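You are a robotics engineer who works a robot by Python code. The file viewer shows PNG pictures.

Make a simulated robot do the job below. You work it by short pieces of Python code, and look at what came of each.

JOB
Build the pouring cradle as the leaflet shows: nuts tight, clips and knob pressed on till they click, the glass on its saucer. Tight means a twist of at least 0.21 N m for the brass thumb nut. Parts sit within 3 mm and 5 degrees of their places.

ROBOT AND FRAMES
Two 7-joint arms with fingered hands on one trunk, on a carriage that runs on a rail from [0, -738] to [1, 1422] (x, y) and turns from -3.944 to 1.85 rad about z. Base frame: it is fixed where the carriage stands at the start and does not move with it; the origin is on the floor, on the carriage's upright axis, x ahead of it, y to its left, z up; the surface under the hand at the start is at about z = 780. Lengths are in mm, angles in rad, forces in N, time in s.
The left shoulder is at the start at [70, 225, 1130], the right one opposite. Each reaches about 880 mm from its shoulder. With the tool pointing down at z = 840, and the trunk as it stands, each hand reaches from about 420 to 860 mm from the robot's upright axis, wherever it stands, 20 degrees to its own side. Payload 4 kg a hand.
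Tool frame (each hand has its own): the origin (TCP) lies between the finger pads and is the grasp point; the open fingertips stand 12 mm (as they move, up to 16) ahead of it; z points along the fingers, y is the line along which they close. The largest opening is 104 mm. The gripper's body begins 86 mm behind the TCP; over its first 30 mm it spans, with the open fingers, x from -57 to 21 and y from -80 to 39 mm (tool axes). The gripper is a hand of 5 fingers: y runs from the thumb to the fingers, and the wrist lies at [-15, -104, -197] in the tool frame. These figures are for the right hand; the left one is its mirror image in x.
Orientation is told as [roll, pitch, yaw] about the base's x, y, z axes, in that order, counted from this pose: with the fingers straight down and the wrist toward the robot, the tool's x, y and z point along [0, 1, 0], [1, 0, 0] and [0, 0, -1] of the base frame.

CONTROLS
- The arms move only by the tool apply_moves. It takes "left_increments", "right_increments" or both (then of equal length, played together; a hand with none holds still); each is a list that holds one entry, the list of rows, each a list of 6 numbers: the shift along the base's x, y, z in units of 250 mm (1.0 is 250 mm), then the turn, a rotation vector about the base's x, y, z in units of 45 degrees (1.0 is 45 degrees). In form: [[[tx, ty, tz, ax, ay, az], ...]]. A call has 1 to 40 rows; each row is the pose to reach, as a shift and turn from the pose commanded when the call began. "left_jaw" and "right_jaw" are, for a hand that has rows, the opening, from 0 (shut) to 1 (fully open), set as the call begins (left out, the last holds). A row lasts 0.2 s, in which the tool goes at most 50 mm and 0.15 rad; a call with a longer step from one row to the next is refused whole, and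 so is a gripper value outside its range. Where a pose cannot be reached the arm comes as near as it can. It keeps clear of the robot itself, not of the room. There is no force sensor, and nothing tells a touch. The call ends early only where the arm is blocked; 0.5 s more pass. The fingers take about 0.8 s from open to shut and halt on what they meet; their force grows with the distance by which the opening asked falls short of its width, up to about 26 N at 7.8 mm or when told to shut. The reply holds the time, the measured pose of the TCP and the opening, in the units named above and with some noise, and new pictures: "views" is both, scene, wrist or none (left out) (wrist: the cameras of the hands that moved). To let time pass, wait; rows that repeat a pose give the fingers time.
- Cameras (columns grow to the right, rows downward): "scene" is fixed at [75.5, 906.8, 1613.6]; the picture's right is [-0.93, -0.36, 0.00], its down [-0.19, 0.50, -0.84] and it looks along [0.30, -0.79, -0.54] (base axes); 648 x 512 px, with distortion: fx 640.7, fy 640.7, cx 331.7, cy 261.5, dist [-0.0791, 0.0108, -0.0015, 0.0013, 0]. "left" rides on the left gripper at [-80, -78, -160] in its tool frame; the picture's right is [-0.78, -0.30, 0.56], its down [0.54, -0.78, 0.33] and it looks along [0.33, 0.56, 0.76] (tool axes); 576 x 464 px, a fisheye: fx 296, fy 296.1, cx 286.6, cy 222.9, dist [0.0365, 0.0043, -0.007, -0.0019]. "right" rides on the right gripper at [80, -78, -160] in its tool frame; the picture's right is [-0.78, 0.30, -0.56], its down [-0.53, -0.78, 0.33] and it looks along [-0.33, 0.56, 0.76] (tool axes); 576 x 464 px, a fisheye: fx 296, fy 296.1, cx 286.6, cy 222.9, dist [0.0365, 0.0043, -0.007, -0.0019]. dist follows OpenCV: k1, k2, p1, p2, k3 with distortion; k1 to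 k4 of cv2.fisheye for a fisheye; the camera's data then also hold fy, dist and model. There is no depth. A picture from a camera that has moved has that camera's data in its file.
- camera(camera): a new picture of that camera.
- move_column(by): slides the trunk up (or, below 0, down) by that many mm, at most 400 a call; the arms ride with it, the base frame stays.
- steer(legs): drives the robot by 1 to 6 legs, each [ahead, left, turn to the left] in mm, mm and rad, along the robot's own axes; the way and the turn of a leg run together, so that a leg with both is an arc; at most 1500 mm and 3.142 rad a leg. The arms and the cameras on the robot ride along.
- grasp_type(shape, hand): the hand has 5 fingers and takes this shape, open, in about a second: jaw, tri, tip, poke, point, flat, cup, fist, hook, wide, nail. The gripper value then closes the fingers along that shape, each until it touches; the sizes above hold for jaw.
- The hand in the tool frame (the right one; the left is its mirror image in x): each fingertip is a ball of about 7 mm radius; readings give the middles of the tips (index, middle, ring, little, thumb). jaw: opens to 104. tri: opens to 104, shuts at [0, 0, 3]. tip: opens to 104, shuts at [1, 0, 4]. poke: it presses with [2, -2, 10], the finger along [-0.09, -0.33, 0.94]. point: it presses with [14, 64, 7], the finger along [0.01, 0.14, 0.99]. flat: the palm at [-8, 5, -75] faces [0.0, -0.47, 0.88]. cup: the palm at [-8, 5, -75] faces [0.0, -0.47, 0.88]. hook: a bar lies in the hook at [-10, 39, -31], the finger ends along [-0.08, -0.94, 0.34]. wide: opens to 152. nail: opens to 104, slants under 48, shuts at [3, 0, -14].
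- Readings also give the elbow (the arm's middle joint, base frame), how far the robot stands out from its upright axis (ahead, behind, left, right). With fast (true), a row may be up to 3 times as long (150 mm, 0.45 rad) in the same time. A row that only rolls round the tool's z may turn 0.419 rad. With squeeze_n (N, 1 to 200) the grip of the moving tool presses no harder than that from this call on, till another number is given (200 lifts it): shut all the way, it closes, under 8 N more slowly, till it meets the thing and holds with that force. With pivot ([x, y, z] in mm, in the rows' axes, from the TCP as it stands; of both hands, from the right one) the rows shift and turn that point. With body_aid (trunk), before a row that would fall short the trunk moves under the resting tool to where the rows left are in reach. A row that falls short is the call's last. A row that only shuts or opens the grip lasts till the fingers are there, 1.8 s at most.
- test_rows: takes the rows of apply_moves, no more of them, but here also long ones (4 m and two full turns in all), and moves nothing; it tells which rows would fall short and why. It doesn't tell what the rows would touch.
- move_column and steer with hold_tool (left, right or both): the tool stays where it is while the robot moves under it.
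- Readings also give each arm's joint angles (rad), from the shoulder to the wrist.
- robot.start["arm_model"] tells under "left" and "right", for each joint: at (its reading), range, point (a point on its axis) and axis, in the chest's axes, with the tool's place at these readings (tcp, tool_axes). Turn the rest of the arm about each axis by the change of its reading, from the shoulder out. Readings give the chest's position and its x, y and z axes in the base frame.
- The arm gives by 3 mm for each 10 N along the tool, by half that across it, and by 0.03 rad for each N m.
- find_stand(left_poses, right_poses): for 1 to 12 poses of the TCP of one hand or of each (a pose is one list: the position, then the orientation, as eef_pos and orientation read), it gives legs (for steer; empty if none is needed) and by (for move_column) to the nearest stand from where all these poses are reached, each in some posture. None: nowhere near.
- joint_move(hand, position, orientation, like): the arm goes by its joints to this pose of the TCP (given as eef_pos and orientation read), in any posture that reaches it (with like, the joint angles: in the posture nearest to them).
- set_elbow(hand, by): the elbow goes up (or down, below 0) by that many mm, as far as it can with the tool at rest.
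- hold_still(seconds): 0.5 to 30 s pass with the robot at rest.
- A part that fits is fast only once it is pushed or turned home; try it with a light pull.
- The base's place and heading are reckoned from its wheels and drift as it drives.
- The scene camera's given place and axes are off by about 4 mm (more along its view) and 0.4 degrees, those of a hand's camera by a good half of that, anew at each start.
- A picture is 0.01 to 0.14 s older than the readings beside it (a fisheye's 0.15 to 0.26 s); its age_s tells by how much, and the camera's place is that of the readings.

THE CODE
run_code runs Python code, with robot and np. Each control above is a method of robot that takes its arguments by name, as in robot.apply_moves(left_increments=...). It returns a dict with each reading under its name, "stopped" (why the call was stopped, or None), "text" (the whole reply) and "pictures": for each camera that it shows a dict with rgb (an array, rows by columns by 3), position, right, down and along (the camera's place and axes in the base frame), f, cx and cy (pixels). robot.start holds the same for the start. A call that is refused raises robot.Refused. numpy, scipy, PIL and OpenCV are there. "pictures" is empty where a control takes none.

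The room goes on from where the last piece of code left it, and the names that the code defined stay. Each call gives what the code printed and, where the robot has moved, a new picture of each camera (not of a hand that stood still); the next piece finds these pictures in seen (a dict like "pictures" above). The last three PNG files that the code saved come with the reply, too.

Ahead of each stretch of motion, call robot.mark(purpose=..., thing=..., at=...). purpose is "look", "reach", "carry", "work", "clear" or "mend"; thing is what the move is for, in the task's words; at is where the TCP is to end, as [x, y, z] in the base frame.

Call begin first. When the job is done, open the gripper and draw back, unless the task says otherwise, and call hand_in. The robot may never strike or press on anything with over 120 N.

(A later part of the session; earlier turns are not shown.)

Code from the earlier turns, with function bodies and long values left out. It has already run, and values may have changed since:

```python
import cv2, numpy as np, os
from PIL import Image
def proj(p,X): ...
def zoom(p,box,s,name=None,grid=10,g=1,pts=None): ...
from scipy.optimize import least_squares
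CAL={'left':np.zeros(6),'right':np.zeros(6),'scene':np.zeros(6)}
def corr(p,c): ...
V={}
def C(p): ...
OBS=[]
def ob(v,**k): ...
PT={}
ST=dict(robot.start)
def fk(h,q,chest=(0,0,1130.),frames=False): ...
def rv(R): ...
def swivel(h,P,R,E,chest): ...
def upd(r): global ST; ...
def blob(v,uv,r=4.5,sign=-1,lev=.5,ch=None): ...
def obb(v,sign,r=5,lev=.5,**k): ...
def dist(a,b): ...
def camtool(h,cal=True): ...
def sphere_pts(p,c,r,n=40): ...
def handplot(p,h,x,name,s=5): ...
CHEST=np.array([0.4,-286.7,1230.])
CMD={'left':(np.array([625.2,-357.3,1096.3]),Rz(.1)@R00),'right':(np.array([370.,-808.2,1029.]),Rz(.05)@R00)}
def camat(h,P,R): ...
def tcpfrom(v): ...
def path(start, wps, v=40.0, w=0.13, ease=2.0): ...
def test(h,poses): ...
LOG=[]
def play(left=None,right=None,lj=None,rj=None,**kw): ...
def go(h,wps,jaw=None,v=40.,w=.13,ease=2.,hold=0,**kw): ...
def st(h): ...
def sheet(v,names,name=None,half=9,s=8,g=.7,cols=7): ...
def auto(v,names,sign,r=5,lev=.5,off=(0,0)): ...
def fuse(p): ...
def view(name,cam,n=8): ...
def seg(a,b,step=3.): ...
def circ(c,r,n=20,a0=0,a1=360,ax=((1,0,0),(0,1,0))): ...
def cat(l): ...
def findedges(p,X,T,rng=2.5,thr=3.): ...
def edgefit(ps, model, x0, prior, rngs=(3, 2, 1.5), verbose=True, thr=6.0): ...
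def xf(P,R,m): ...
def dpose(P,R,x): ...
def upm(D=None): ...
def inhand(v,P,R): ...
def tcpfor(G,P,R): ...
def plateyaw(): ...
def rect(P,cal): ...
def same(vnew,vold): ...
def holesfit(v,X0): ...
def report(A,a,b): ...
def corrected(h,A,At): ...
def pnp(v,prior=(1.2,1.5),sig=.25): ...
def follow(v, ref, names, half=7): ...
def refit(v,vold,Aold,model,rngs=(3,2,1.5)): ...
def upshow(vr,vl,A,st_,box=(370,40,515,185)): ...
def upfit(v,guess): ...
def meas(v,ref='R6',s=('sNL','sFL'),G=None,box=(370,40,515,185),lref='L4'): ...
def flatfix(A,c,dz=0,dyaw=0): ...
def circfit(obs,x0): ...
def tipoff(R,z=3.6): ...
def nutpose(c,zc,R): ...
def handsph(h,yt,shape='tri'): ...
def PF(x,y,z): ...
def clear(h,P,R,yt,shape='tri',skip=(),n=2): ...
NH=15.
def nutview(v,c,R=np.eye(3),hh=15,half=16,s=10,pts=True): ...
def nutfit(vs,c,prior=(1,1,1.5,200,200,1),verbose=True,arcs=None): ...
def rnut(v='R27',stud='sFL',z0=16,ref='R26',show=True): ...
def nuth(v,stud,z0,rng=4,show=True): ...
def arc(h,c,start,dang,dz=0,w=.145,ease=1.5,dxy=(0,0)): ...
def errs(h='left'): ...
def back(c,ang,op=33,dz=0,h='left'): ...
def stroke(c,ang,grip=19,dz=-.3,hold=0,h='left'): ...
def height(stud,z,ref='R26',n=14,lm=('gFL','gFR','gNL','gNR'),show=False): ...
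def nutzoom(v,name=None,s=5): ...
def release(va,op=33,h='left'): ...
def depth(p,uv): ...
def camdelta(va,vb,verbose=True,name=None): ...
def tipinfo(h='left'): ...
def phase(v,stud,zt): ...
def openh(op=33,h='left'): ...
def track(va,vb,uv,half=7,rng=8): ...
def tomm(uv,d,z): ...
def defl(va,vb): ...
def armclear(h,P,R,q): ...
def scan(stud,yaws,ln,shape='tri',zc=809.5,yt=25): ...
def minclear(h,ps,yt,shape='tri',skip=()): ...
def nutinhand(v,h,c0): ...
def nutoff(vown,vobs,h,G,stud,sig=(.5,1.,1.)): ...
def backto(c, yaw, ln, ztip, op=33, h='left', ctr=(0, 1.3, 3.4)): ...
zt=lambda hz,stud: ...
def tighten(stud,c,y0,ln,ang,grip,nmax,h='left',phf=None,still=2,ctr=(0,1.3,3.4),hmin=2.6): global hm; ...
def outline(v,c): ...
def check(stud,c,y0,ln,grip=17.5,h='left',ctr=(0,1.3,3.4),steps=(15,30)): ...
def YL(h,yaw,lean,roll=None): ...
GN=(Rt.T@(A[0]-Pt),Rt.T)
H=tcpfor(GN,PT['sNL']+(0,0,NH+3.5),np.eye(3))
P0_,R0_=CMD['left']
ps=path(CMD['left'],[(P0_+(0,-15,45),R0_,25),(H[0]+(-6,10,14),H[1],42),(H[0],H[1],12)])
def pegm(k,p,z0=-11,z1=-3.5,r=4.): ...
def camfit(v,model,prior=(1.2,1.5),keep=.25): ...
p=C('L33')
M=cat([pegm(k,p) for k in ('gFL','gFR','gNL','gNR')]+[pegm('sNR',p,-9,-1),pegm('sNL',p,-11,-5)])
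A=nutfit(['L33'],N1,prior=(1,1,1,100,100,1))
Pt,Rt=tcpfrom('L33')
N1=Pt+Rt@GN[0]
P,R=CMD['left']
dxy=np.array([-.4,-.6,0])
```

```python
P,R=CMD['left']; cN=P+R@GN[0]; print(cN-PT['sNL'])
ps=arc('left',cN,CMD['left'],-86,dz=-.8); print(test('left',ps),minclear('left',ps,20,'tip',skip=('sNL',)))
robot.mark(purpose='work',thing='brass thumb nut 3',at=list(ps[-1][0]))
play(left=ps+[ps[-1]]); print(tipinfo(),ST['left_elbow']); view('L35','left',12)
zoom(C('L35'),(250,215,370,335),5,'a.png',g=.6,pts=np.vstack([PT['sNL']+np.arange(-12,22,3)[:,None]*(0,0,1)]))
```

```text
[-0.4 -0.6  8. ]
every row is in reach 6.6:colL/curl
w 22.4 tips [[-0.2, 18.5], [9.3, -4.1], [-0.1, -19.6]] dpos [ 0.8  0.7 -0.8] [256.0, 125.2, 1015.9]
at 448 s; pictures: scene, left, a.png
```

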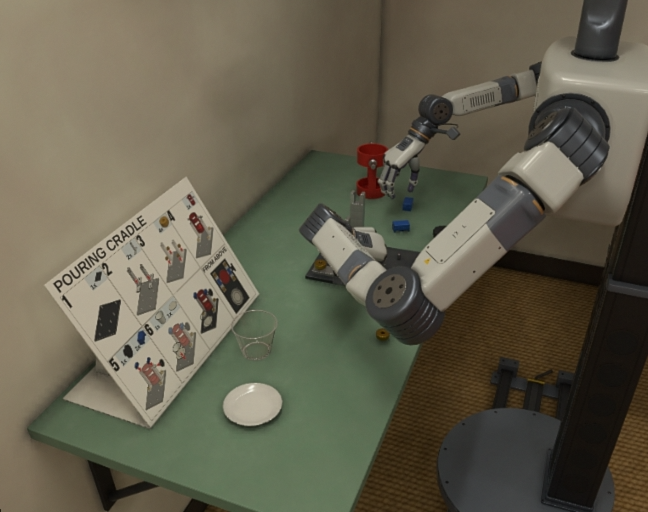

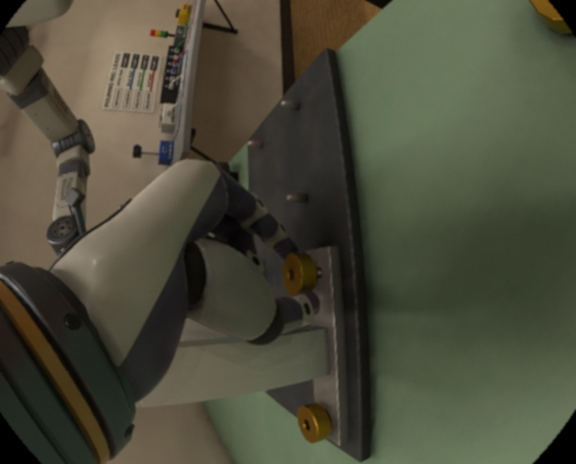

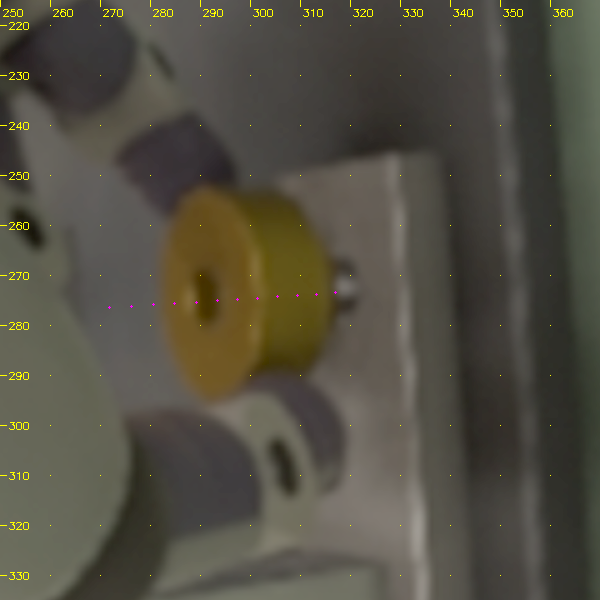

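```python
def gap(v='Gp',h='left',n=8):
    if n: view(v,h,n)
    g=V[v]['rgb'].astype(np.float32)
    if h=='right': g=g[:,::-1][:,2:]
    y=(g[...,0]-g[...,2])/(g[...,0]+8); m=(y[240:310,270:325]>.55); vc=240+int(round(np.nonzero(m)[0].mean()))
    pr=(g[vc-9:vc+8,:,0]-g[vc-9:vc+8,:,2]).mean(0); a=pr[284:289].mean()
    lo=pr[270:276].mean(); ul=276+np.clip((a-pr[276:286])/(a-lo),0,1).sum()
    # the foot's edge: its highlight, in rows beside the nut
    e=np.mean([np.interp(np.arange(318,345,.1),np.arange(g.shape[1]),g[r].mean(1)) if False else cv2.remap(g.mean(2),(np.arange(318,345,.1)+(r-vc)*.055).astype(np.float32)[None],np.full((1,270),r,np.float32),cv2.INTER_CUBIC)[0] for r in list(range(vc-22,vc-9))+list(range(vc+10,vc+40))],0)
    d=e[:-20]-e[20:]; ue=319+.1*np.argmax(d)
    return ue-ul
print(gap('L35',n=0))
CT2=(-.4,-1.0,3.7); cS=PT['sNL']+(-.6,-.4,0); hm=7.4
for i in range(9):
    backto(cS,-62,32,zt(hm,'sNL')+.8,op=35,ctr=CT2); stroke(cS,86,grip=20.5,dz=-.29); hm-=.29; print('gap %.2f'%gap(),ST['left_joint angles'])
```

```text
49.32745971679685
t456 dpos [ 0.1 -0.2  0.1] yaw -0.8 0.2 w 23.3 tipx [-1.5, 7.9, -1.1] elb 1021 | gap 48.81 [0.719, 0.648, -1.105, 1.639, 1.747, -1.197, -2.107]
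t463 dpos [-0.2  1.1 -0.4] yaw -2.9 -3.4 w 21.3 tipx [0.7, 7.5, -1.2] elb 1031 | gap 48.33 [0.745, 0.656, -1.141, 1.635, 1.77, -1.18, -2.115]
t470 dpos [ 0.7  0.4 -0.2] yaw -1.8 -2.1 w 22.0 tipx [-1.5, 8.1, 0.2] elb 1040 | gap 48.33 [0.784, 0.67, -1.199, 1.637, 1.803, -1.141, -2.124]
t478 dpos [-0.4  0.6 -1. ] yaw 1.2 2.5 w 21.8 tipx [0.0, 8.9, -0.2] elb 1047 | gap 47.65 [0.82, 0.682, -1.257, 1.641, 1.834, -1.103, -2.126]
t485 dpos [-0.1  0.2 -0.7] yaw 2.1 -0.6 w 23.9 tipx [-0.2, 8.6, -0.1] elb 1052 | gap 47.44 [0.855, 0.689, -1.306, 1.641, 1.862, -1.077, -2.136]
t492 dpos [-0.3 -0.  -0.7] yaw -1.0 -1.5 w 24.3 tipx [0.2, 9.3, 0.0] elb 1064 | gap 46.82 [0.904, 0.695, -1.374, 1.637, 1.901, -1.042, -2.149]
t500 dpos [ 1.   0.1 -0.6] yaw -1.9 -3.8 w 25.0 tipx [-2.1, 9.3, -0.7] elb 1076 | gap 46.78 [0.948, 0.698, -1.436, 1.628, 1.951, -1.012, -2.175]
t507 dpos [-0.6  2.8 -0.9] yaw 4.1 0.8 w 25.8 tipx [-1.3, 7.3, -2.2] elb 1085 | gap 45.59 [0.997, 0.71, -1.51, 1.639, 1.991, -0.967, -2.187]
t514 dpos [-0.2  0.3  0.1] yaw 6.3 2.3 w 23.9 tipx [0.2, 8.9, -0.4] elb 1095 | gap 45.67 [1.045, 0.71, -1.578, 1.641, 2.039, -0.925, -2.21]
at 514 s; pictures: scene
```

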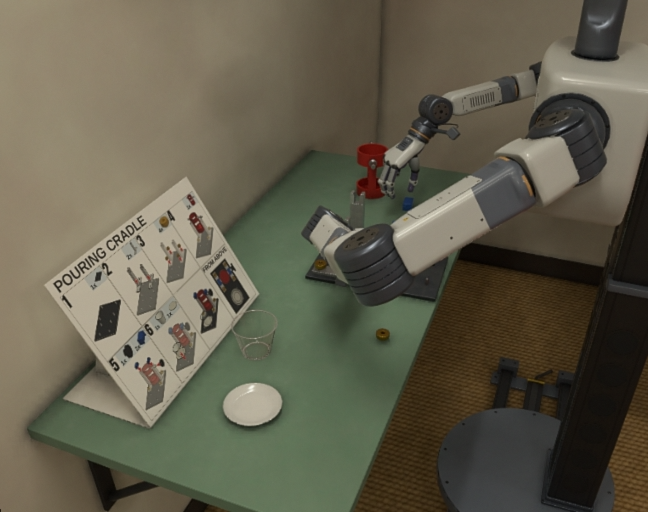

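```python
zs=[]
for i in range(9):
    backto(cS,-62,32,zt(max(hm,2.6),'sNL')+.8,op=35,ctr=CT2); stroke(cS,84,grip=20.5 if i<7 else 19.5,dz=-.29 if hm>2.6 else 0,hold=int(i>=6)); hm-=.29; print('gap %.2f'%gap())
    if i>=5: zs.append(nutzoom('Gp',s=3))
Image.fromarray(np.hstack(zs)).save('a.png')
```

```text
t522 dpos [-0.6 -0.2 -1.1] yaw 3.2 1.6 w 24.9 tipx [-1.2, 8.5, -1.3] elb 1099 | gap 45.36
t529 dpos [ 0.1 -0.9 -1.4] yaw 1.3 1.6 w 24.5 tipx [0.4, 7.9, -1.7] elb 1108 | gap 45.00
t537 dpos [ 1.1  0.2 -1.6] yaw 0.2 0.9 w 24.7 tipx [0.1, 8.3, -0.9] elb 1115 | gap 44.43
t546 dpos [-0.3 -0.7 -0.2] yaw 0.2 0.2 w 21.3 tipx [-0.6, 7.8, -0.5] elb 1121 | gap 44.61
t554 dpos [ 0.6  0.7 -0.7] yaw -1.8 -1.7 w 21.7 tipx [0.1, 8.2, -0.8] elb 1100 | gap 44.24
t561 dpos [ 0.4 -0.1 -0.8] yaw -1.7 -5.2 w 23.6 tipx [-1.9, 7.4, -1.0] elb 1107 | gap 43.19
t568 dpos [-0.5 -0.3 -0.3] yaw 1.2 -0.5 w 20.8 tipx [0.2, 8.1, 0.8] elb 1120 | gap 43.42
t576 dpos [-1.8  2.3 -1.2] yaw 0.1 0.2 w 23.2 tipx [-1.7, 8.6, -1.5] elb 1120 | gap 42.76
t584 dpos [-0.1  0.2 -1.4] yaw 4.2 1.7 w 23.7 tipx [-1.1, 9.3, -1.4] elb 1101 | gap 42.98
at 585 s; pictures: scene, a.png
```

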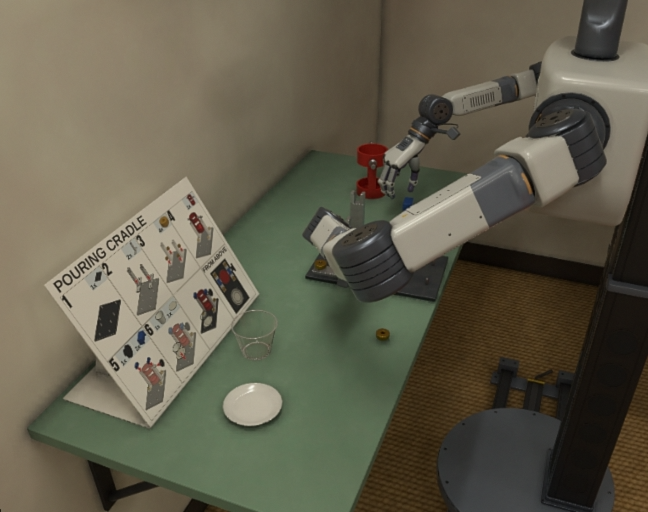

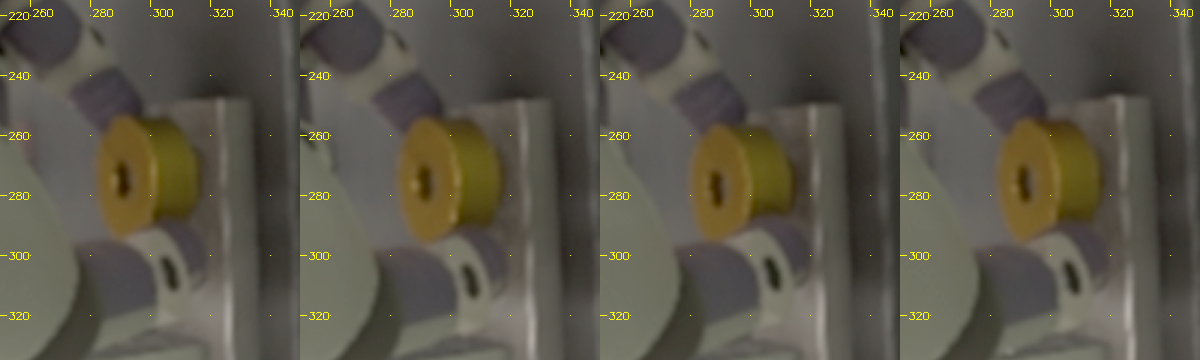

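```python
def sidestrip(v,stud,zt_=2.5):
    p=C(v); c=PT[stud]+(0,0,zt_); g=p['rgb'].astype(np.float32); y=(g[...,0]-g[...,2])/(g[...,0]+8)
    A=nutfit([v],c,prior=(1.5,1.5,1.5,10,10,1),verbose=False); c=A[0]
    a0=np.degrees(np.arctan2(*(p['position']-c)[1::-1])); th=np.radians(np.arange(np.round(a0)-75,np.round(a0)+75,.25)); zs=np.arange(3,-15,-.1)
    Xs=c+np.stack([13.7*np.cos(th)[None]+0*zs[:,None],13.7*np.sin(th)[None]+0*zs[:,None],zs[:,None]+0*th[None]],-1)
    U=proj(p,Xs).astype(np.float32); I=cv2.remap(V[v].get('f32',g),U[...,0],U[...,1],cv2.INTER_CUBIC)
    b=I[50:120].mean((0,1)); im=np.ascontiguousarray(np.clip((I-b)*4+(140,110,60),0,255).astype(np.uint8))
    for t in range(-720,720,30):
        x=int((t-np.degrees(th[0]))*4)
        if 0<=x<600: cv2.line(im,(x,0),(x,10),(0,255,255)); cv2.putText(im,str(t),(x+2,12),0,.35,(0,255,255))
    return im
view('Q1','left',40)
Image.fromarray(np.vstack([np.hstack([sidestrip('Q1','sNL'),sidestrip('Q1','sFL')]),np.hstack([sidestrip('L35','sNL',7.4),sidestrip('L35','sFL')])])).save('a.png')
zoom(C('Q1'),(270,240,335,305),12,'b.png',g=.6,grid=0)
```

```text
at 585 s; pictures: a.png, b.png
```

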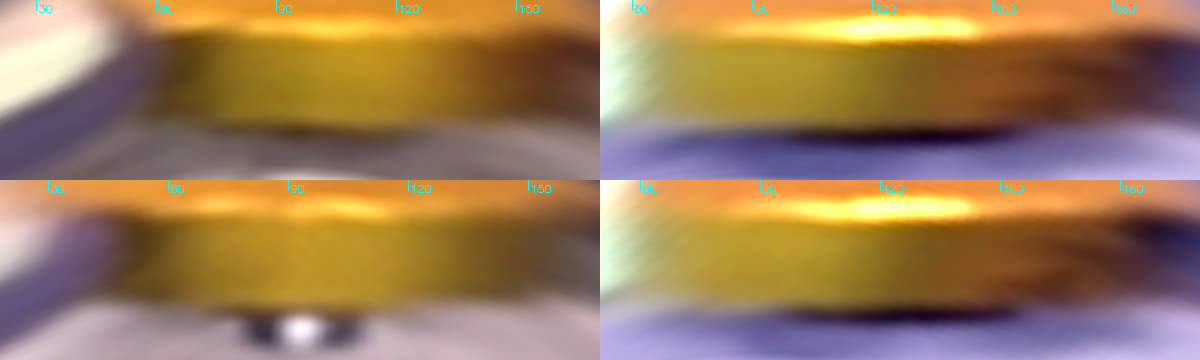

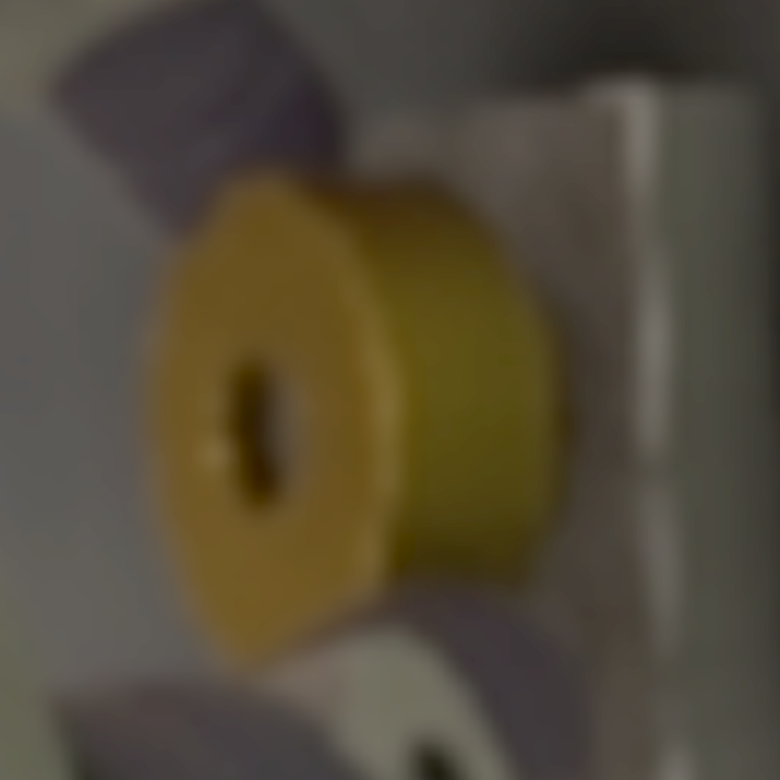

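```python
def bendtest(c,stud,y0,ln,grip,steps,h='left',ctr=CT2,dzt=.8):
    backto(c,y0,ln,zt(2.6,stud)+dzt,op=35,ctr=ctr,h=h); play(**{h:[CMD[h]]*2,h[0]+'j':grip/102}); view('G0',h,10); zs=['G0']
    f=(lambda u:u) if h=='left' else (lambda u:(573.2-u[0]+1,u[1]+3))
    print(tipinfo(h))
    for k,a in enumerate(steps):
        ps=arc(h,c,CMD[h],-a,w=.12,ease=1); play(**{h:ps+[ps[-1]]}); v='G%d'%(k+1); view(v,h,10); zs.append(v)
        print(a,'thumb px',track('G0',v,f((306,306)),rng=12).round(1),'index px',track('G0',v,f((282,240)),half=10).round(1),'nut px',track('G0',v,f((292,275)),half=9).round(1),tipinfo(h))
    Image.fromarray(np.hstack([zoom(C(v),(250,215,350,335) if h=='left' else (225,218,325,338),2.5,g=.55,grid=20) for v in zs])).save('a.png')
bendtest(cS,'sNL',-62,32,19.5,(10,10,64)); print(gap('G3',n=0))
```

```text
w 21.2 tips [[-0.9, 15.8], [8.3, -4.0], [0.1, -18.9]] dpos [-2.8 -1.7 -1.9]
10 thumb px [ 4.6 -1.2] index px [ 0.5 -1.4] nut px [ 2.2 -1.9] w 23.5 tips [[-1.5, 17.7], [8.1, -3.3], [-1.3, -18.2]] dpos [-3.  -0.2 -2.6]
10 thumb px [ 5.6 -2.6] index px [-0.2 -1. ] nut px [ 2.4 -2.4] w 23.6 tips [[-1.5, 17.7], [8.1, -3.3], [-4.0, -18.2]] dpos [-2.8 -0.7 -1.3]
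64 thumb px [  8.  -12.9] index px [1.6 0.4] nut px [ 0.1 -1.4] w 19.7 tips [[-0.6, 14.1], [8.1, -3.3], [-9.6, -12.3]] dpos [-4.8  5.1 -2.2]
39.76083984374998
at 595 s; pictures: scene, left, a.png
```

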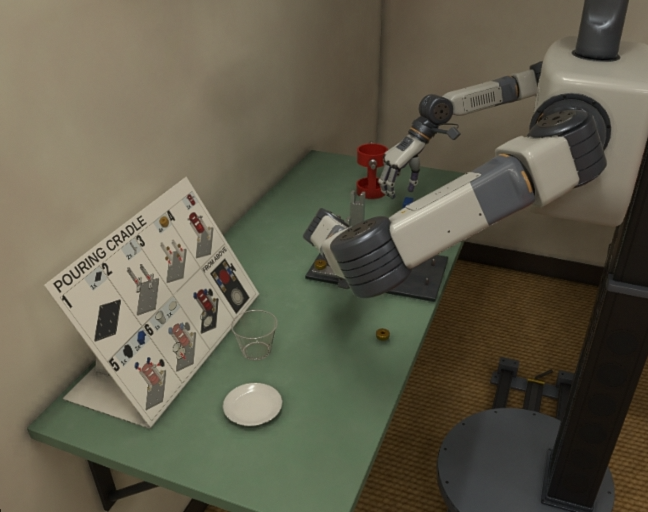

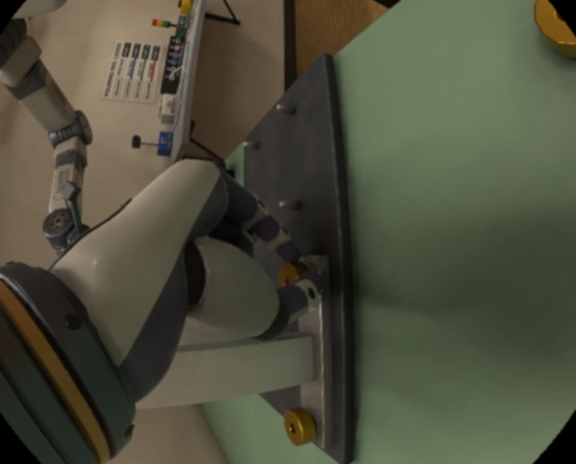

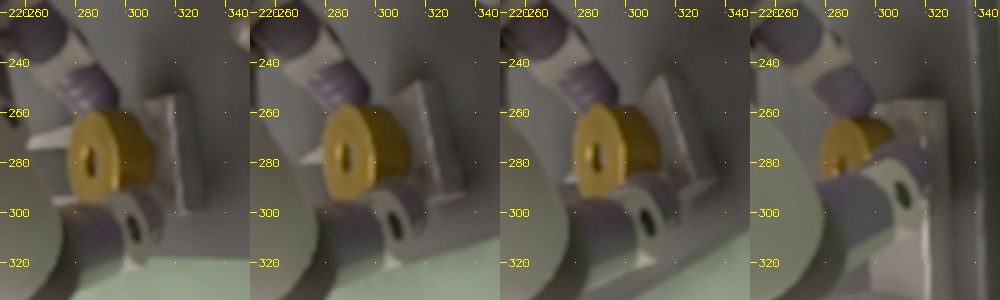

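```python
openh(35); view('G4','left',12); x=camdelta('G3','G4'); print(tipinfo(),gap('G4',n=0))
def wherenut(v,stud,h='left',zt_=2.5):
    # nut's top centre in the tool frame, by its picture and its known height
    p=C(v); c=PT[stud]+(0,0,zt_); A=nutfit([v],c,prior=(1.5,1.5,1.,10,10,1),verbose=False); Pt,Rt=tcpfrom(v)
    ctr=Pt+Rt@np.array(CT2)*((1 if h=='left' else -1),1,1); d=A[0]-ctr; ex=Rt[:,0]*(1,1,0); ex/=np.linalg.norm(ex); ey=np.cross(ex,(0,0,1))
    print('nut top from pinch middle: x %.1f y %.1f up %.1f'%(d@ex,d@ey,d[2]),'fit shift',A[0]-c,'tcp-cmd',Pt-CMD[h][0]); return A
wherenut('G4','sNL')
backto(cS,-90,32,zt(2.6,'sNL')+1.5,op=35,ctr=CT2); hold=play(left=[CMD['left']]); view('G5','left',12); wherenut('G5','sNL'); print(tipinfo(),ST['left_joint angles'])
Image.fromarray(np.hstack([nutzoom(v,s=4) for v in ('G4','G5')])).save('a.png')
for ln in (12,16,20): scan('sNL',(-110,-120,-130,-140,-150),ln,zc=810.5)
```

```text
hand moved [ 3.9  -5.29  0.36] turned mrad [-5.41 -4.4  -0.36] sd [0.18 0.26 0.1 ] n 119 med 0.12
w 36.0 tips [[0.5, 25.3], [7.8, -3.5], [0.5, -26.0]] dpos [ 0.  -0.6 -1.9] 43.00698242187502
nut top from pinch middle: x 0.2 y -0.6 up 5.3 fit shift [ 0.27 -0.93 -0.72] tcp-cmd [ 0.28 -0.77 -1.52]
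nut top from pinch middle: x -1.5 y -0.5 up 5.6 fit shift [-1.52  0.12  0.21] tcp-cmd [ 0.58  0.09 -1.6 ]
w 36.0 tips [[0.5, 25.3], [7.8, -3.5], [0.5, -26.0]] dpos [ 1.  -0.1 -2.2] [0.733, 0.796, -1.435, 2.053, 0.457, -0.63, -0.267]
sNL 12 -110 -0.5:colL/palm 2.5:footL/idx 9.1:plate/idx | margin 0.73 elbow bend 1.79 arm 76
sNL 12 -120 -3.4:colL/palm 2.6:footL/idx 9.1:plate/idx | margin 0.79 elbow bend 1.72 arm 71
sNL 12 -130 -7.1:colL/palm 4.1:footL/idx 9.1:plate/idx | margin 0.86 elbow bend 1.65 arm 65
sNL 12 -140 -13.1:colL/palm 3.6:footL/thumb 9.1:plate/idx | margin 0.93 elbow bend 1.58 arm 57
sNL 12 -150 -14.1:colL/palm 3.6:footL/thumb 9.1:plate/idx | margin 0.84 elbow bend 1.51 arm 48
sNL 16 -110 1.9:footL/idx 5.7:colL/curl 8.5:plate/idx | margin 0.68 elbow bend 1.83 arm 82
sNL 16 -120 2.1:footL/idx 4.3:colL/palm 8.5:plate/idx | margin 0.75 elbow bend 1.76 arm 76
sNL 16 -130 1.2:colL/palm 3.6:footL/idx 8.5:plate/idx | margin 0.82 elbow bend 1.69 arm 71
sNL 16 -140 -4.6:colL/palm 3.6:footL/thumb 8.5:plate/idx | margin 0.90 elbow bend 1.62 arm 64
sNL 16 -150 -9.8:colL/palm 3.6:footL/thumb 8.5:plate/idx | margin 0.88 elbow bend 1.54 arm 55
sNL 20 -110 1.4:footL/idx 7.9:plate/idx 8.8:colL/curl | margin 0.64 elbow bend 1.87 arm 88
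sNL 20 -120 1.5:footL/idx 7.9:plate/idx 11.4:colL/curl | margin 0.71 elbow bend 1.80 arm 83
sNL 20 -130 3.0:footL/idx 7.9:plate/idx 8.9:colL/palm | margin 0.79 elbow bend 1.73 arm 77
sNL 20 -140 3.6:footL/thumb 4.1:colL/palm 7.9:plate/idx | margin 0.86 elbow bend 1.65 arm 71
sNL 20 -150 -1.7:colL/palm 3.6:footL/thumb 7.9:plate/idx | margin 0.90 elbow bend 1.57 arm 62
at 599 s; pictures: scene, left, a.png
```

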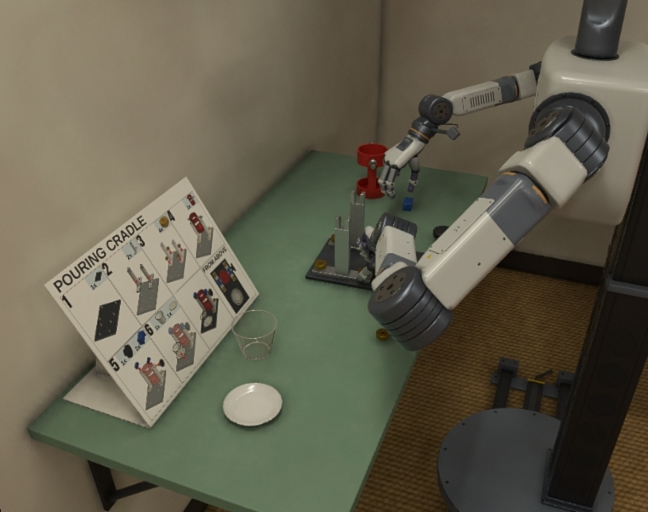

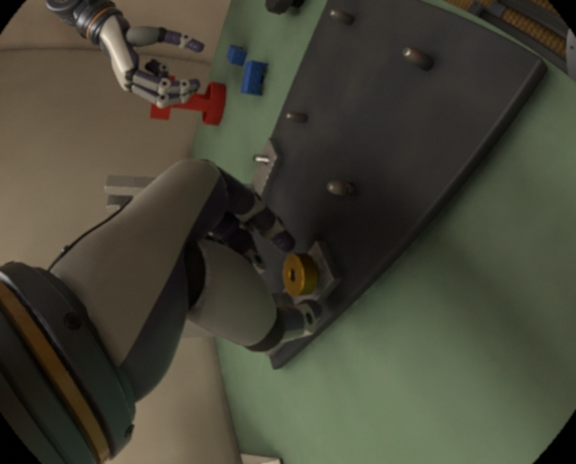

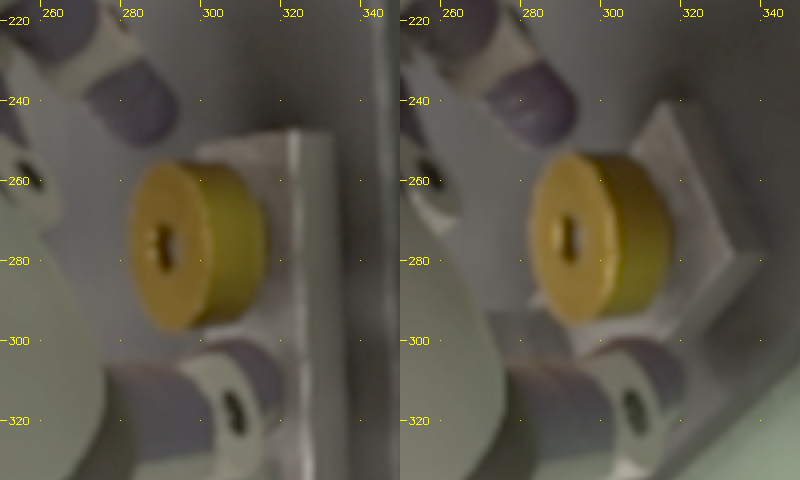

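```python
def loadstate(h='left'):
    e=errs(h)[0]; R=CMD[h][1]; ex=R[:,0]*(1,1,0); ex/=np.linalg.norm(ex); ey=np.cross(ex,(0,0,1)); T=ST[h+'_fingertips']
    return 'hand x %.1f y %.1f z %.1f | index %s thumb %s w %.1f'%(e@ex,e@ey,e[2],T[0],T[4],ST[h+'_width'])
P,R=CMD['left']; ex=R[:,0]*(1,1,0); ex/=np.linalg.norm(ex)
play(left=[(P+ex*.5,R),(P+ex*1.,R),(P+ex*1.,R)],lj=19.3/102); print(loadstate()); zs=[]
for k,a in enumerate((12,12,14,16)):
    ps=arc('left',cS,CMD['left'],-a,w=.12,ease=1); play(left=ps+[ps[-1]]); v='G%d'%k; view(v,'left',10); zs.append(nutzoom(v,s=2.5)); print(a,loadstate())
openh(35); view('G4','left',12); x=camdelta('G3','G4'); print(loadstate(),gap('G4',n=0))
Image.fromarray(np.hstack(zs+[nutzoom('G4',s=2.5)])).save('a.png')
```

```text
hand x 0.4 y -0.2 z -1.8 | index [-1.2, 17.2, 4.3] thumb [-0.2, -19.9, 2.1] w 21.6
12 hand x 1.5 y -0.9 z -1.8 | index [0.0, 16.8, 4.2] thumb [-1.0, -20.1, 2.8] w 21.2
12 hand x 0.4 y -0.6 z -1.8 | index [0.0, 16.8, 4.2] thumb [-1.0, -20.1, 2.8] w 22.0
14 hand x -0.4 y -0.5 z -2.0 | index [0.0, 16.8, 4.2] thumb [-1.5, -20.0, 2.9] w 22.5
16 hand x 1.2 y 0.1 z -2.3 | index [0.0, 16.8, 4.2] thumb [1.8, -20.0, 1.8] w 22.7
hand moved [-0.36  0.49 -0.09] turned mrad [ 1.32  0.36 -0.58] sd [0.12 0.19 0.07] n 120 med 0.06
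hand x 1.1 y -0.2 z -2.0 | index [0.2, 26.7, 4.4] thumb [1.1, -26.0, 2.9] w 36.3 43.41649169921874
at 608 s; pictures: scene, left, a.png
```

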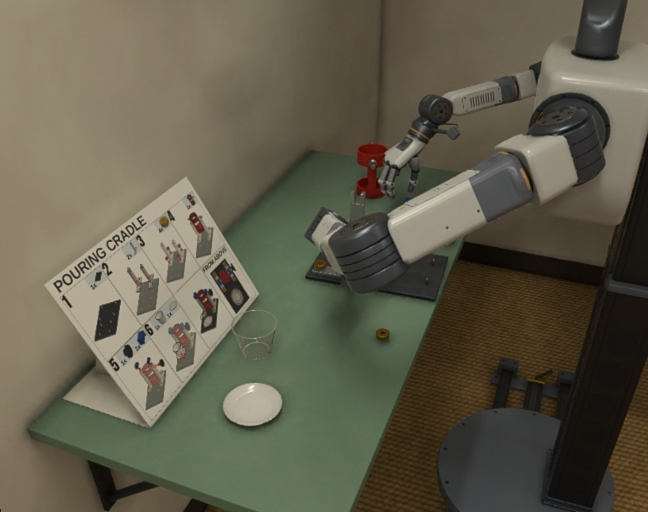

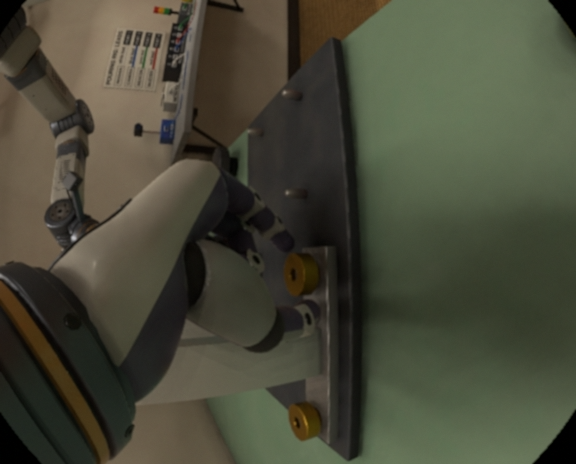

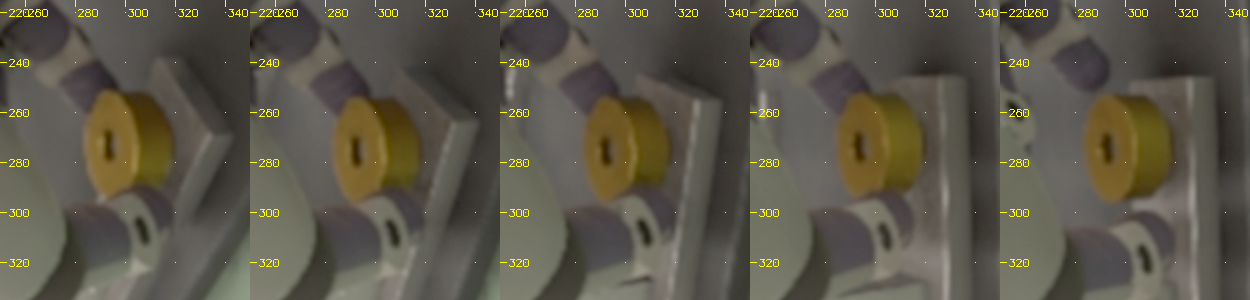

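```python
import inspect
from PIL import Image
for nm,cam in (('S5','scene'),('L40','left'),('R40','right')):
    view(nm,cam,6)
    Image.fromarray(np.clip(V[nm]['rgb'],0,255).astype(np.uint8)).resize((V[nm]['rgb'].shape[1]*2,V[nm]['rgb'].shape[0]*2),Image.BICUBIC).save(nm+'.png')
print(ST.keys())
```

```text
dict_keys(['stopped', 'text', 't', 'left_eef_pos', 'left_orientation', 'left_width', 'left_shape', 'left_fingertips', 'left_joint angles', 'left_elbow', 'right_eef_pos', 'right_orientation', 'right_width', 'right_shape', 'right_fingertips', 'right_joint angles', 'right_elbow', 'trunk travel left (down, up)', 'robot x, y, heading', 'stands out', 'chest position', 'chest axes', 'pictures', 'arm_model', "left joints allow a turn about the tool's z of", "right joints allow a turn about the tool's z of", 'left hand out of reach, approached as far as the arm can'])
at 608 s; pictures: S5.png, L40.png, R40.png
```

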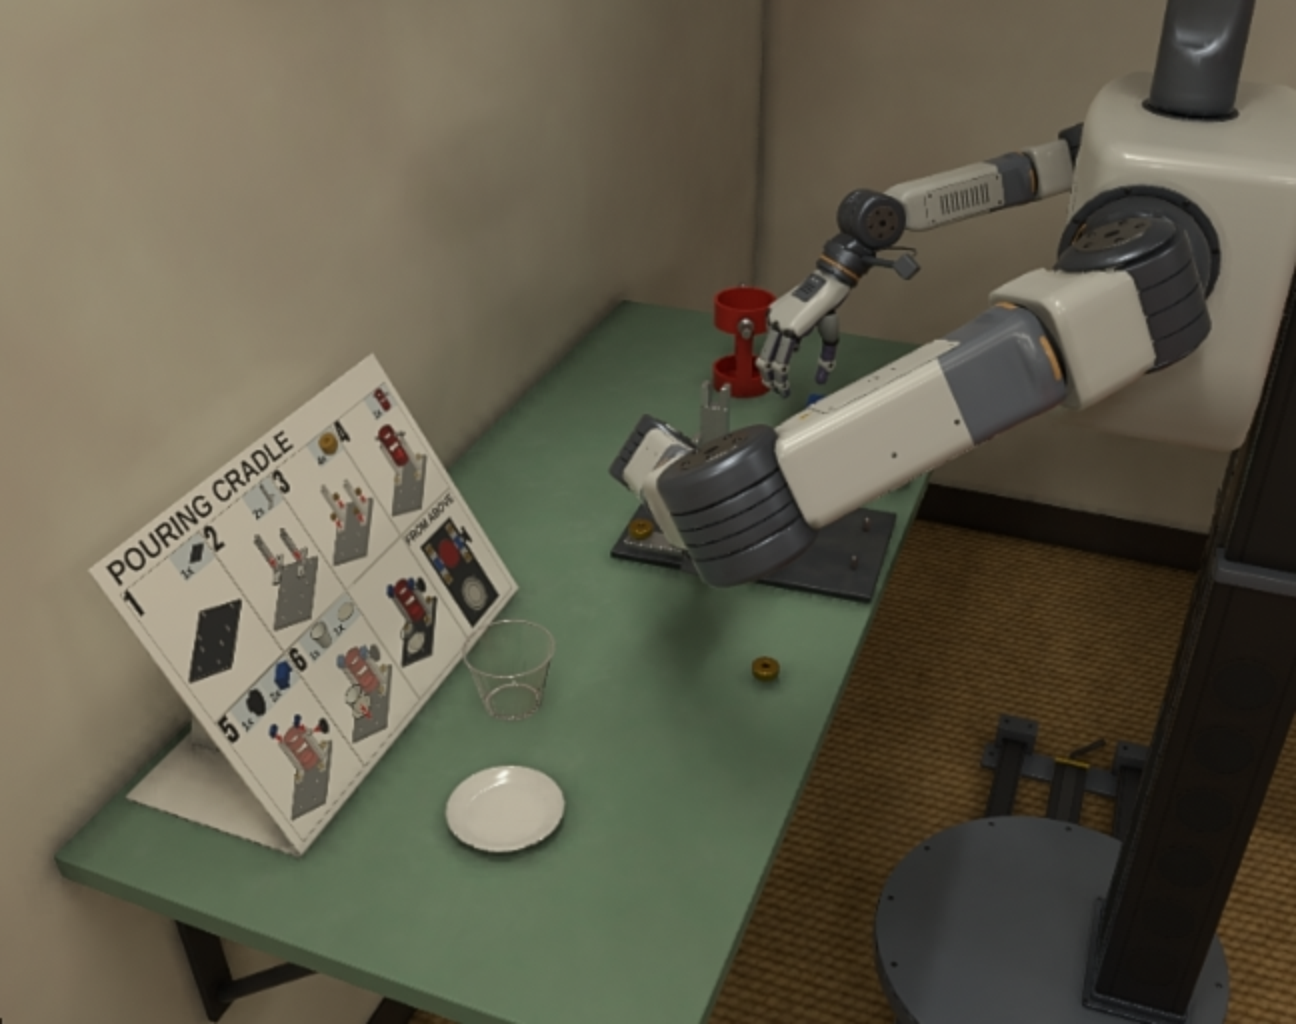

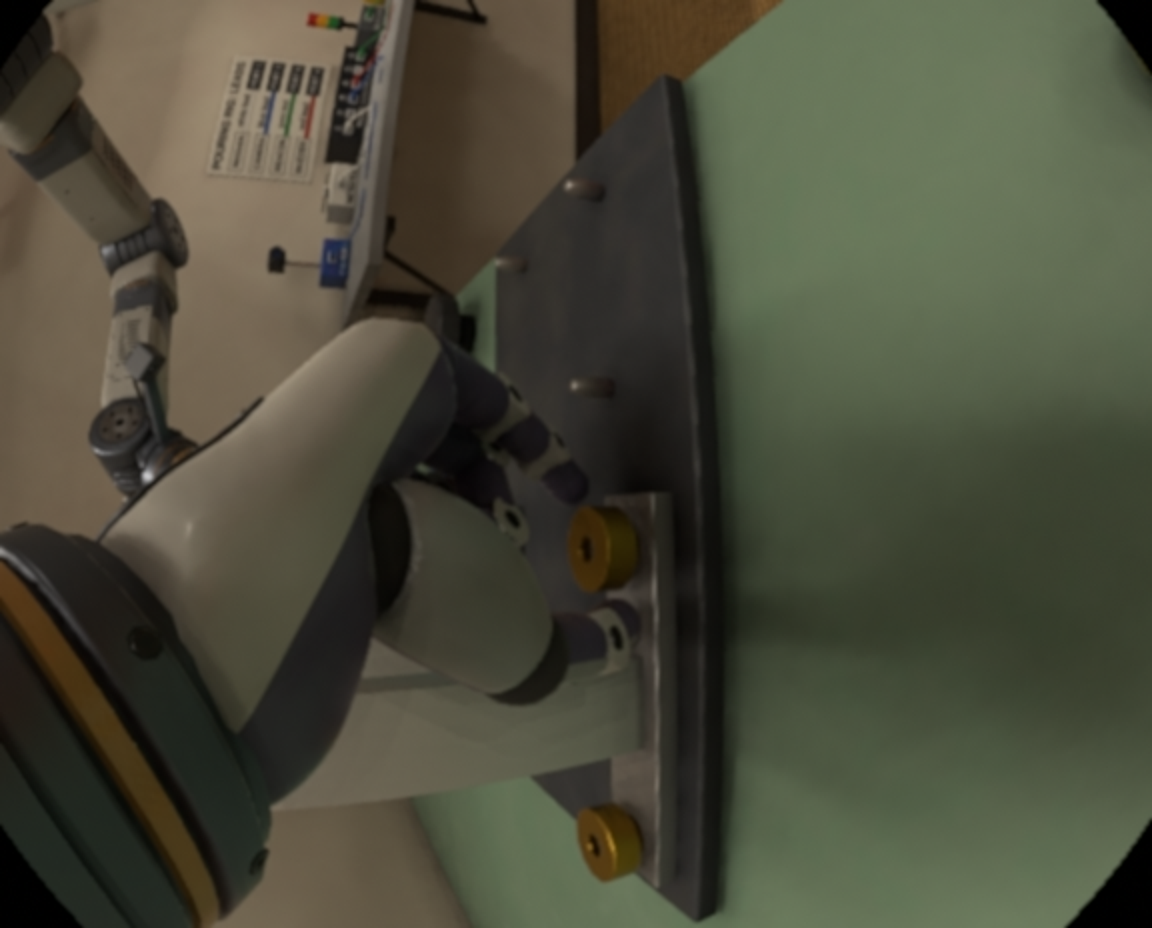

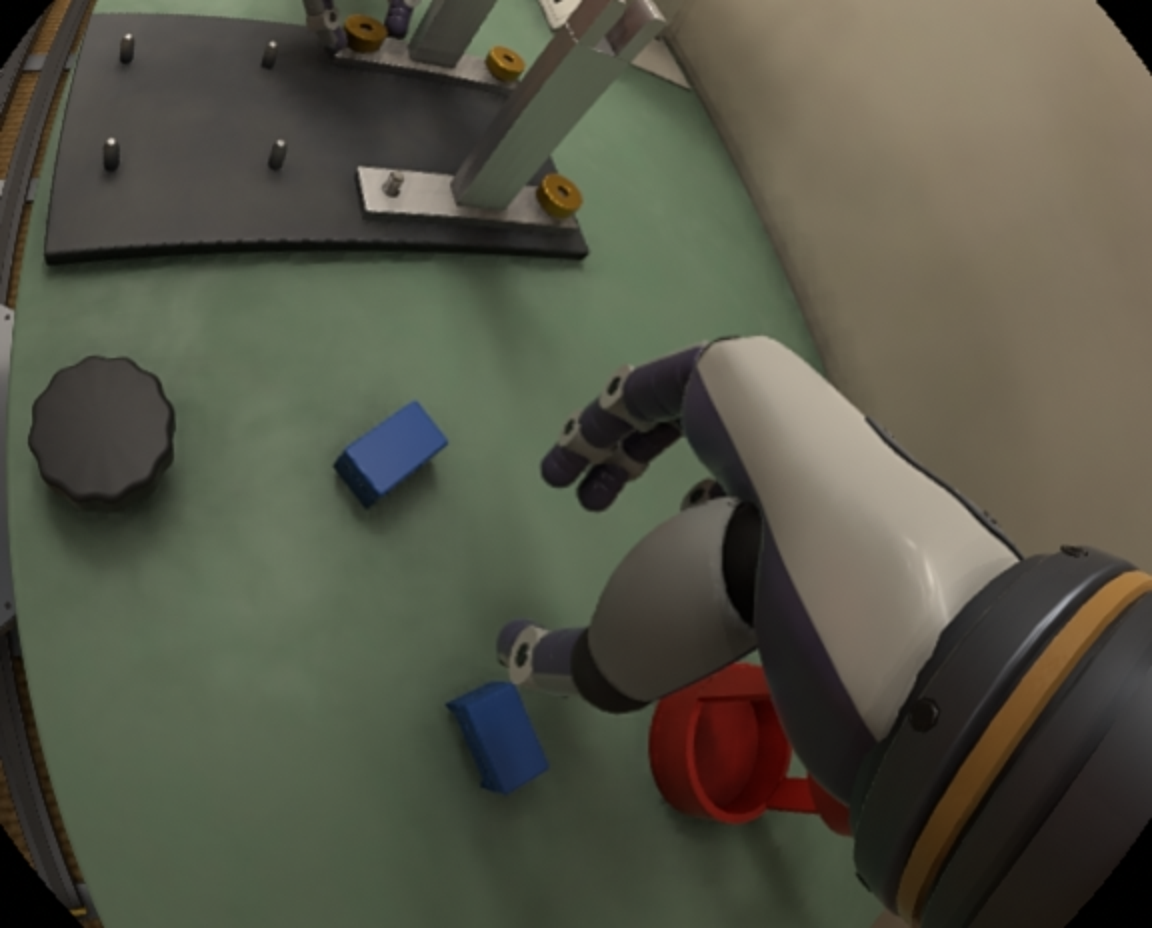

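```python
for r,c in LOG[-26:]:
    P,R=c['left']; yaw=np.degrees(np.arctan2(R[1,1],R[0,1]))
    Pf,Rf=fk('left',r['left_joint angles'],CHEST); e=(np.array(r['left_eef_pos'])+Pf)/2-P
    ex=R[:,0]*(1,1,0); ex/=np.linalg.norm(ex); ey=R[:,1]*(1,1,0); ey/=np.linalg.norm(ey)
    print('t%.0f yaw %.0f z %.1f w %.1f e(x,y,z) %.1f %.1f %.1f rot %s idx %s th %s'%(r['t'],yaw,P[2],r['left_width'],e@ex,e@ey,e[2],(1e3*rv(Rf@R.T)).round(0),r['left_fingertips'][0],r['left_fingertips'][4]))
Image.fromarray(np.vstack([np.hstack([zoom(C(v),(250,215,350,335),4,g=.55,grid=20) for v in vs]) for vs in (['G0','G1','G2'],['G3','G4','L40'])])).save('a.png')
print([ (v,V[v]['st']['t']) for v in ['G0','G1','G2','G3','G4','G5','Gp','L35','L34']])
```

```text
t541 yaw -62 z 816.2 w 38.5 e(x,y,z) 0.8 0.1 -1.3 rot [ 2. -2.  2.] idx [0.3, 25.0, 3.2] th [0.1, -25.8, 3.1]
t546 yaw -146 z 815.9 w 21.3 e(x,y,z) 0.5 0.6 -0.2 rot [-5. -0.  0.] idx [-0.6, 17.0, 4.0] th [-0.5, -21.7, 3.2]
t550 yaw -62 z 815.9 w 34.1 e(x,y,z) -0.6 -0.1 -0.4 rot [-2.  5.  1.] idx [-0.4, 24.7, 4.8] th [0.1, -25.3, 2.5]
t554 yaw -146 z 815.6 w 21.7 e(x,y,z) -0.2 -0.9 -0.7 rot [-1. -3. -2.] idx [0.1, 16.9, 4.3] th [-0.8, -21.5, 3.3]
t557 yaw -62 z 815.6 w 33.9 e(x,y,z) 1.1 0.5 -1.1 rot [-3. -3.  4.] idx [0.1, 25.1, 3.6] th [-1.2, -26.3, 3.6]
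t561 yaw -146 z 815.3 w 23.6 e(x,y,z) 0.3 -0.3 -0.8 rot [-3. -5. -5.] idx [-1.9, 17.6, 4.1] th [-1.0, -18.4, 3.1]
t565 yaw -62 z 815.3 w 33.5 e(x,y,z) 0.5 0.6 -0.2 rot [-7. -3.  1.] idx [-1.3, 25.0, 4.6] th [-0.1, -26.2, 3.3]
t568 yaw -146 z 815.0 w 20.8 e(x,y,z) -0.1 0.5 -0.3 rot [-2.  0. -1.] idx [0.2, 17.4, 4.2] th [0.8, -21.3, 2.3]
t572 yaw -62 z 815.0 w 34.3 e(x,y,z) 0.0 0.1 0.4 rot [-7. -1. -0.] idx [-0.9, 25.6, 3.7] th [0.9, -25.6, 3.2]
t576 yaw -146 z 814.7 w 23.2 e(x,y,z) -2.9 0.2 -1.2 rot [1. 2. 0.] idx [-1.7, 16.6, 4.0] th [-1.5, -19.3, 1.6]
t581 yaw -62 z 814.9 w 37.7 e(x,y,z) 0.8 -0.1 -0.5 rot [-7. -1.  3.] idx [0.5, 24.9, 3.8] th [0.0, -25.9, 2.6]
t584 yaw -146 z 814.9 w 23.7 e(x,y,z) -0.2 -0.0 -1.4 rot [-0.  1.  2.] idx [-1.1, 16.6, 3.9] th [-1.4, -20.4, 2.8]
t588 yaw -62 z 814.9 w 36.2 e(x,y,z) 0.2 -0.1 -1.1 rot [-8.  0.  1.] idx [-1.6, 25.6, 3.9] th [-0.2, -25.8, 3.2]
t590 yaw -62 z 814.9 w 21.2 e(x,y,z) -3.3 0.1 -1.9 rot [-7.  4. -7.] idx [-0.9, 15.8, 2.7] th [0.1, -18.9, 2.8]
t591 yaw -72 z 814.9 w 23.5 e(x,y,z) -2.9 -0.8 -2.6 rot [-0.  7. -0.] idx [-1.5, 17.7, 4.0] th [-1.3, -18.2, 3.5]
t592 yaw -82 z 814.9 w 23.6 e(x,y,z) -2.9 0.3 -1.3 rot [ 2. -1.  6.] idx [-1.5, 17.7, 4.0] th [-4.0, -18.2, 1.3]
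t595 yaw -146 z 814.9 w 19.7 e(x,y,z) -6.9 1.1 -2.2 rot [ 7.  9. -2.] idx [-0.6, 14.1, 2.8] th [-9.6, -12.3, 0.4]
t597 yaw -146 z 814.9 w 36.0 e(x,y,z) 0.5 0.3 -1.9 rot [-0.  3. -1.] idx [0.5, 25.3, 4.5] th [0.5, -26.0, 2.7]
t599 yaw -90 z 815.6 w 36.0 e(x,y,z) 0.8 -0.1 -2.3 rot [ 2.  2. -0.] idx [0.5, 25.3, 4.5] th [0.5, -26.0, 2.7]
t599 yaw -90 z 815.6 w 36.0 e(x,y,z) 1.0 0.1 -2.2 rot [ 3.  0. -1.] idx [0.5, 25.3, 4.5] th [0.5, -26.0, 2.7]
t601 yaw -90 z 815.6 w 21.6 e(x,y,z) 0.4 -0.2 -1.8 rot [ 3. -0. -2.] idx [-1.2, 17.2, 4.3] th [-0.2, -19.9, 2.1]
t602 yaw -102 z 815.6 w 21.2 e(x,y,z) 1.5 -0.9 -1.8 rot [ 1. -2.  3.] idx [0.0, 16.8, 4.2] th [-1.0, -20.1, 2.8]
t604 yaw -114 z 815.6 w 22.0 e(x,y,z) 0.4 -0.6 -1.8 rot [-4. -2. -2.] idx [0.0, 16.8, 4.2] th [-1.0, -20.1, 2.8]
t605 yaw -128 z 815.6 w 22.5 e(x,y,z) -0.4 -0.5 -2.0 rot [ 0. -0.  4.] idx [0.0, 16.8, 4.2] th [-1.5, -20.0, 2.9]
t606 yaw -144 z 815.6 w 22.7 e(x,y,z) 1.2 0.1 -2.3 rot [-4. -4.  3.] idx [0.0, 16.8, 4.2] th [1.8, -20.0, 1.8]
t608 yaw -144 z 815.6 w 36.3 e(x,y,z) 1.1 -0.2 -2.0 rot [-4. -5.  2.] idx [0.2, 26.7, 4.4] th [1.1, -26.0, 2.9]
[('G0', 602.4), ('G1', 603.6), ('G2', 604.9), ('G3', 606.2), ('G4', 607.6), ('G5', 599.3), ('Gp', 584.5), ('L35', 447.9), ('L34', 444.7)]
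at 608 s; pictures: a.png
```

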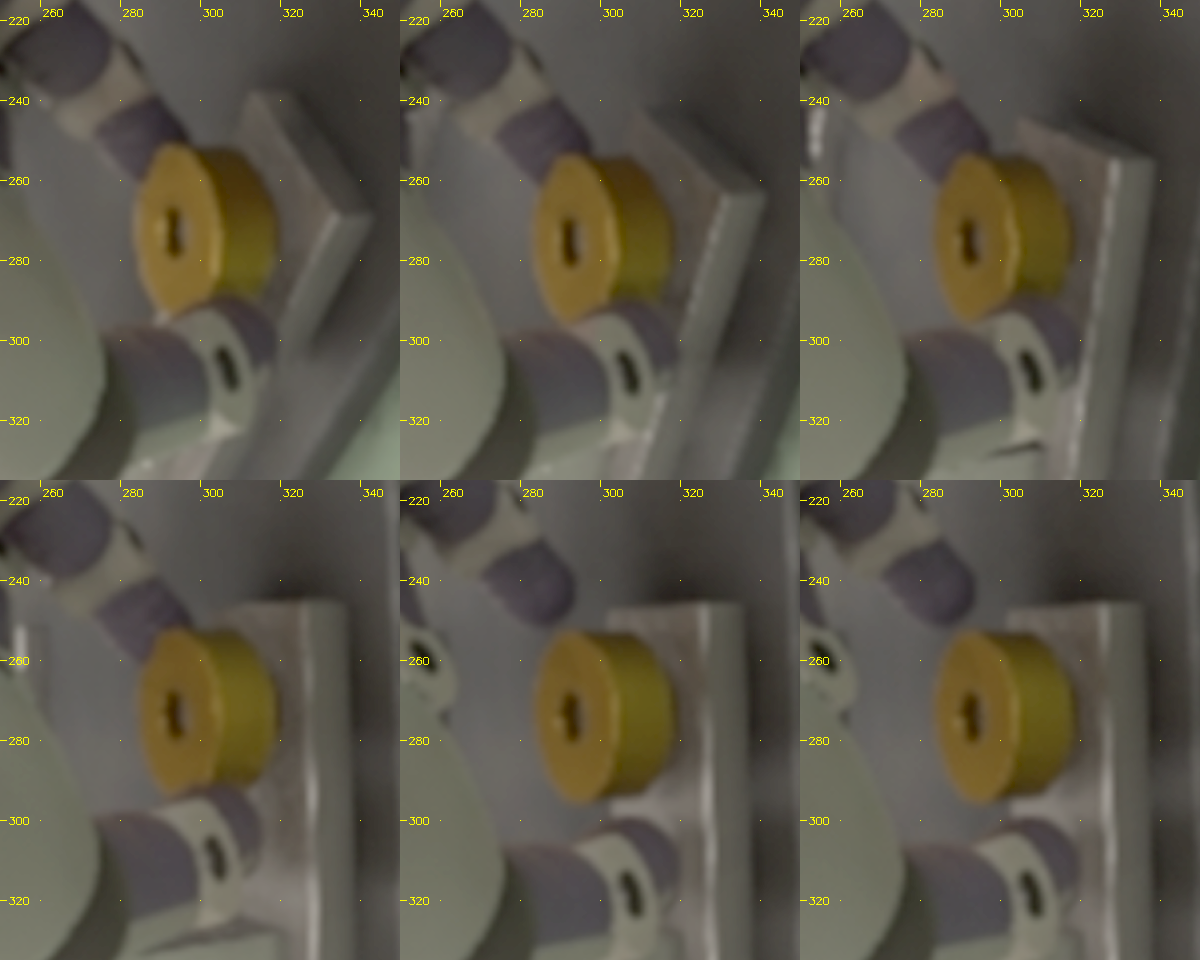

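```python
view('L40','left',24)
for s in ('sFL','sNL','sFR'):
    try: height(s,2.6,ref='R31',n=20)
    except Exception as e: print(s,e)
follow('L40','L35',['gFL','gFR','gNL','gNR']) if False else None
p=C('L40')
def nutm(stud,z): return cat([circ(PT[stud]+(0,0,z),13.5,36)])[0]
foot=cat([seg(PF(-68,62+15,800.8),PF(68,62+15,800.8)),seg(PF(-68,62-15,800.8),PF(-68,62+15,800.8)),seg(PF(-68,62+15,792.7),PF(68,62+15,792.7))])[0]
pts=np.vstack([nutm('sNL',2.4),nutm('sFL',2.4),foot,[PT[k] for k in ('gFL','gFR','gNL','gNR')]])
a=zoom(p,(270,230,350,310),7,g=.55,grid=10,pts=pts); b=zoom(p,(270,380,350,460),7,g=.55,grid=10,pts=pts)
a2=zoom(p,(270,230,350,310),7,g=.55,grid=10); b2=zoom(p,(270,380,350,460),7,g=.55,grid=10)
Image.fromarray(np.vstack([np.hstack([a,b]),np.hstack([a2,b2])])).save('a.png')
zoom(C('Rh'),(160,0,300,120),8,'b.png',g=.7,grid=0)
```

```text
h 2.71 (hole 3.10) cam shift [-0.   0.1]
h 2.74 (hole 3.10) cam shift [-0.   0.1]
h 3.28 (hole 2.85) cam shift [-0.   0.1]
at 608 s; pictures: a.png, b.png
```

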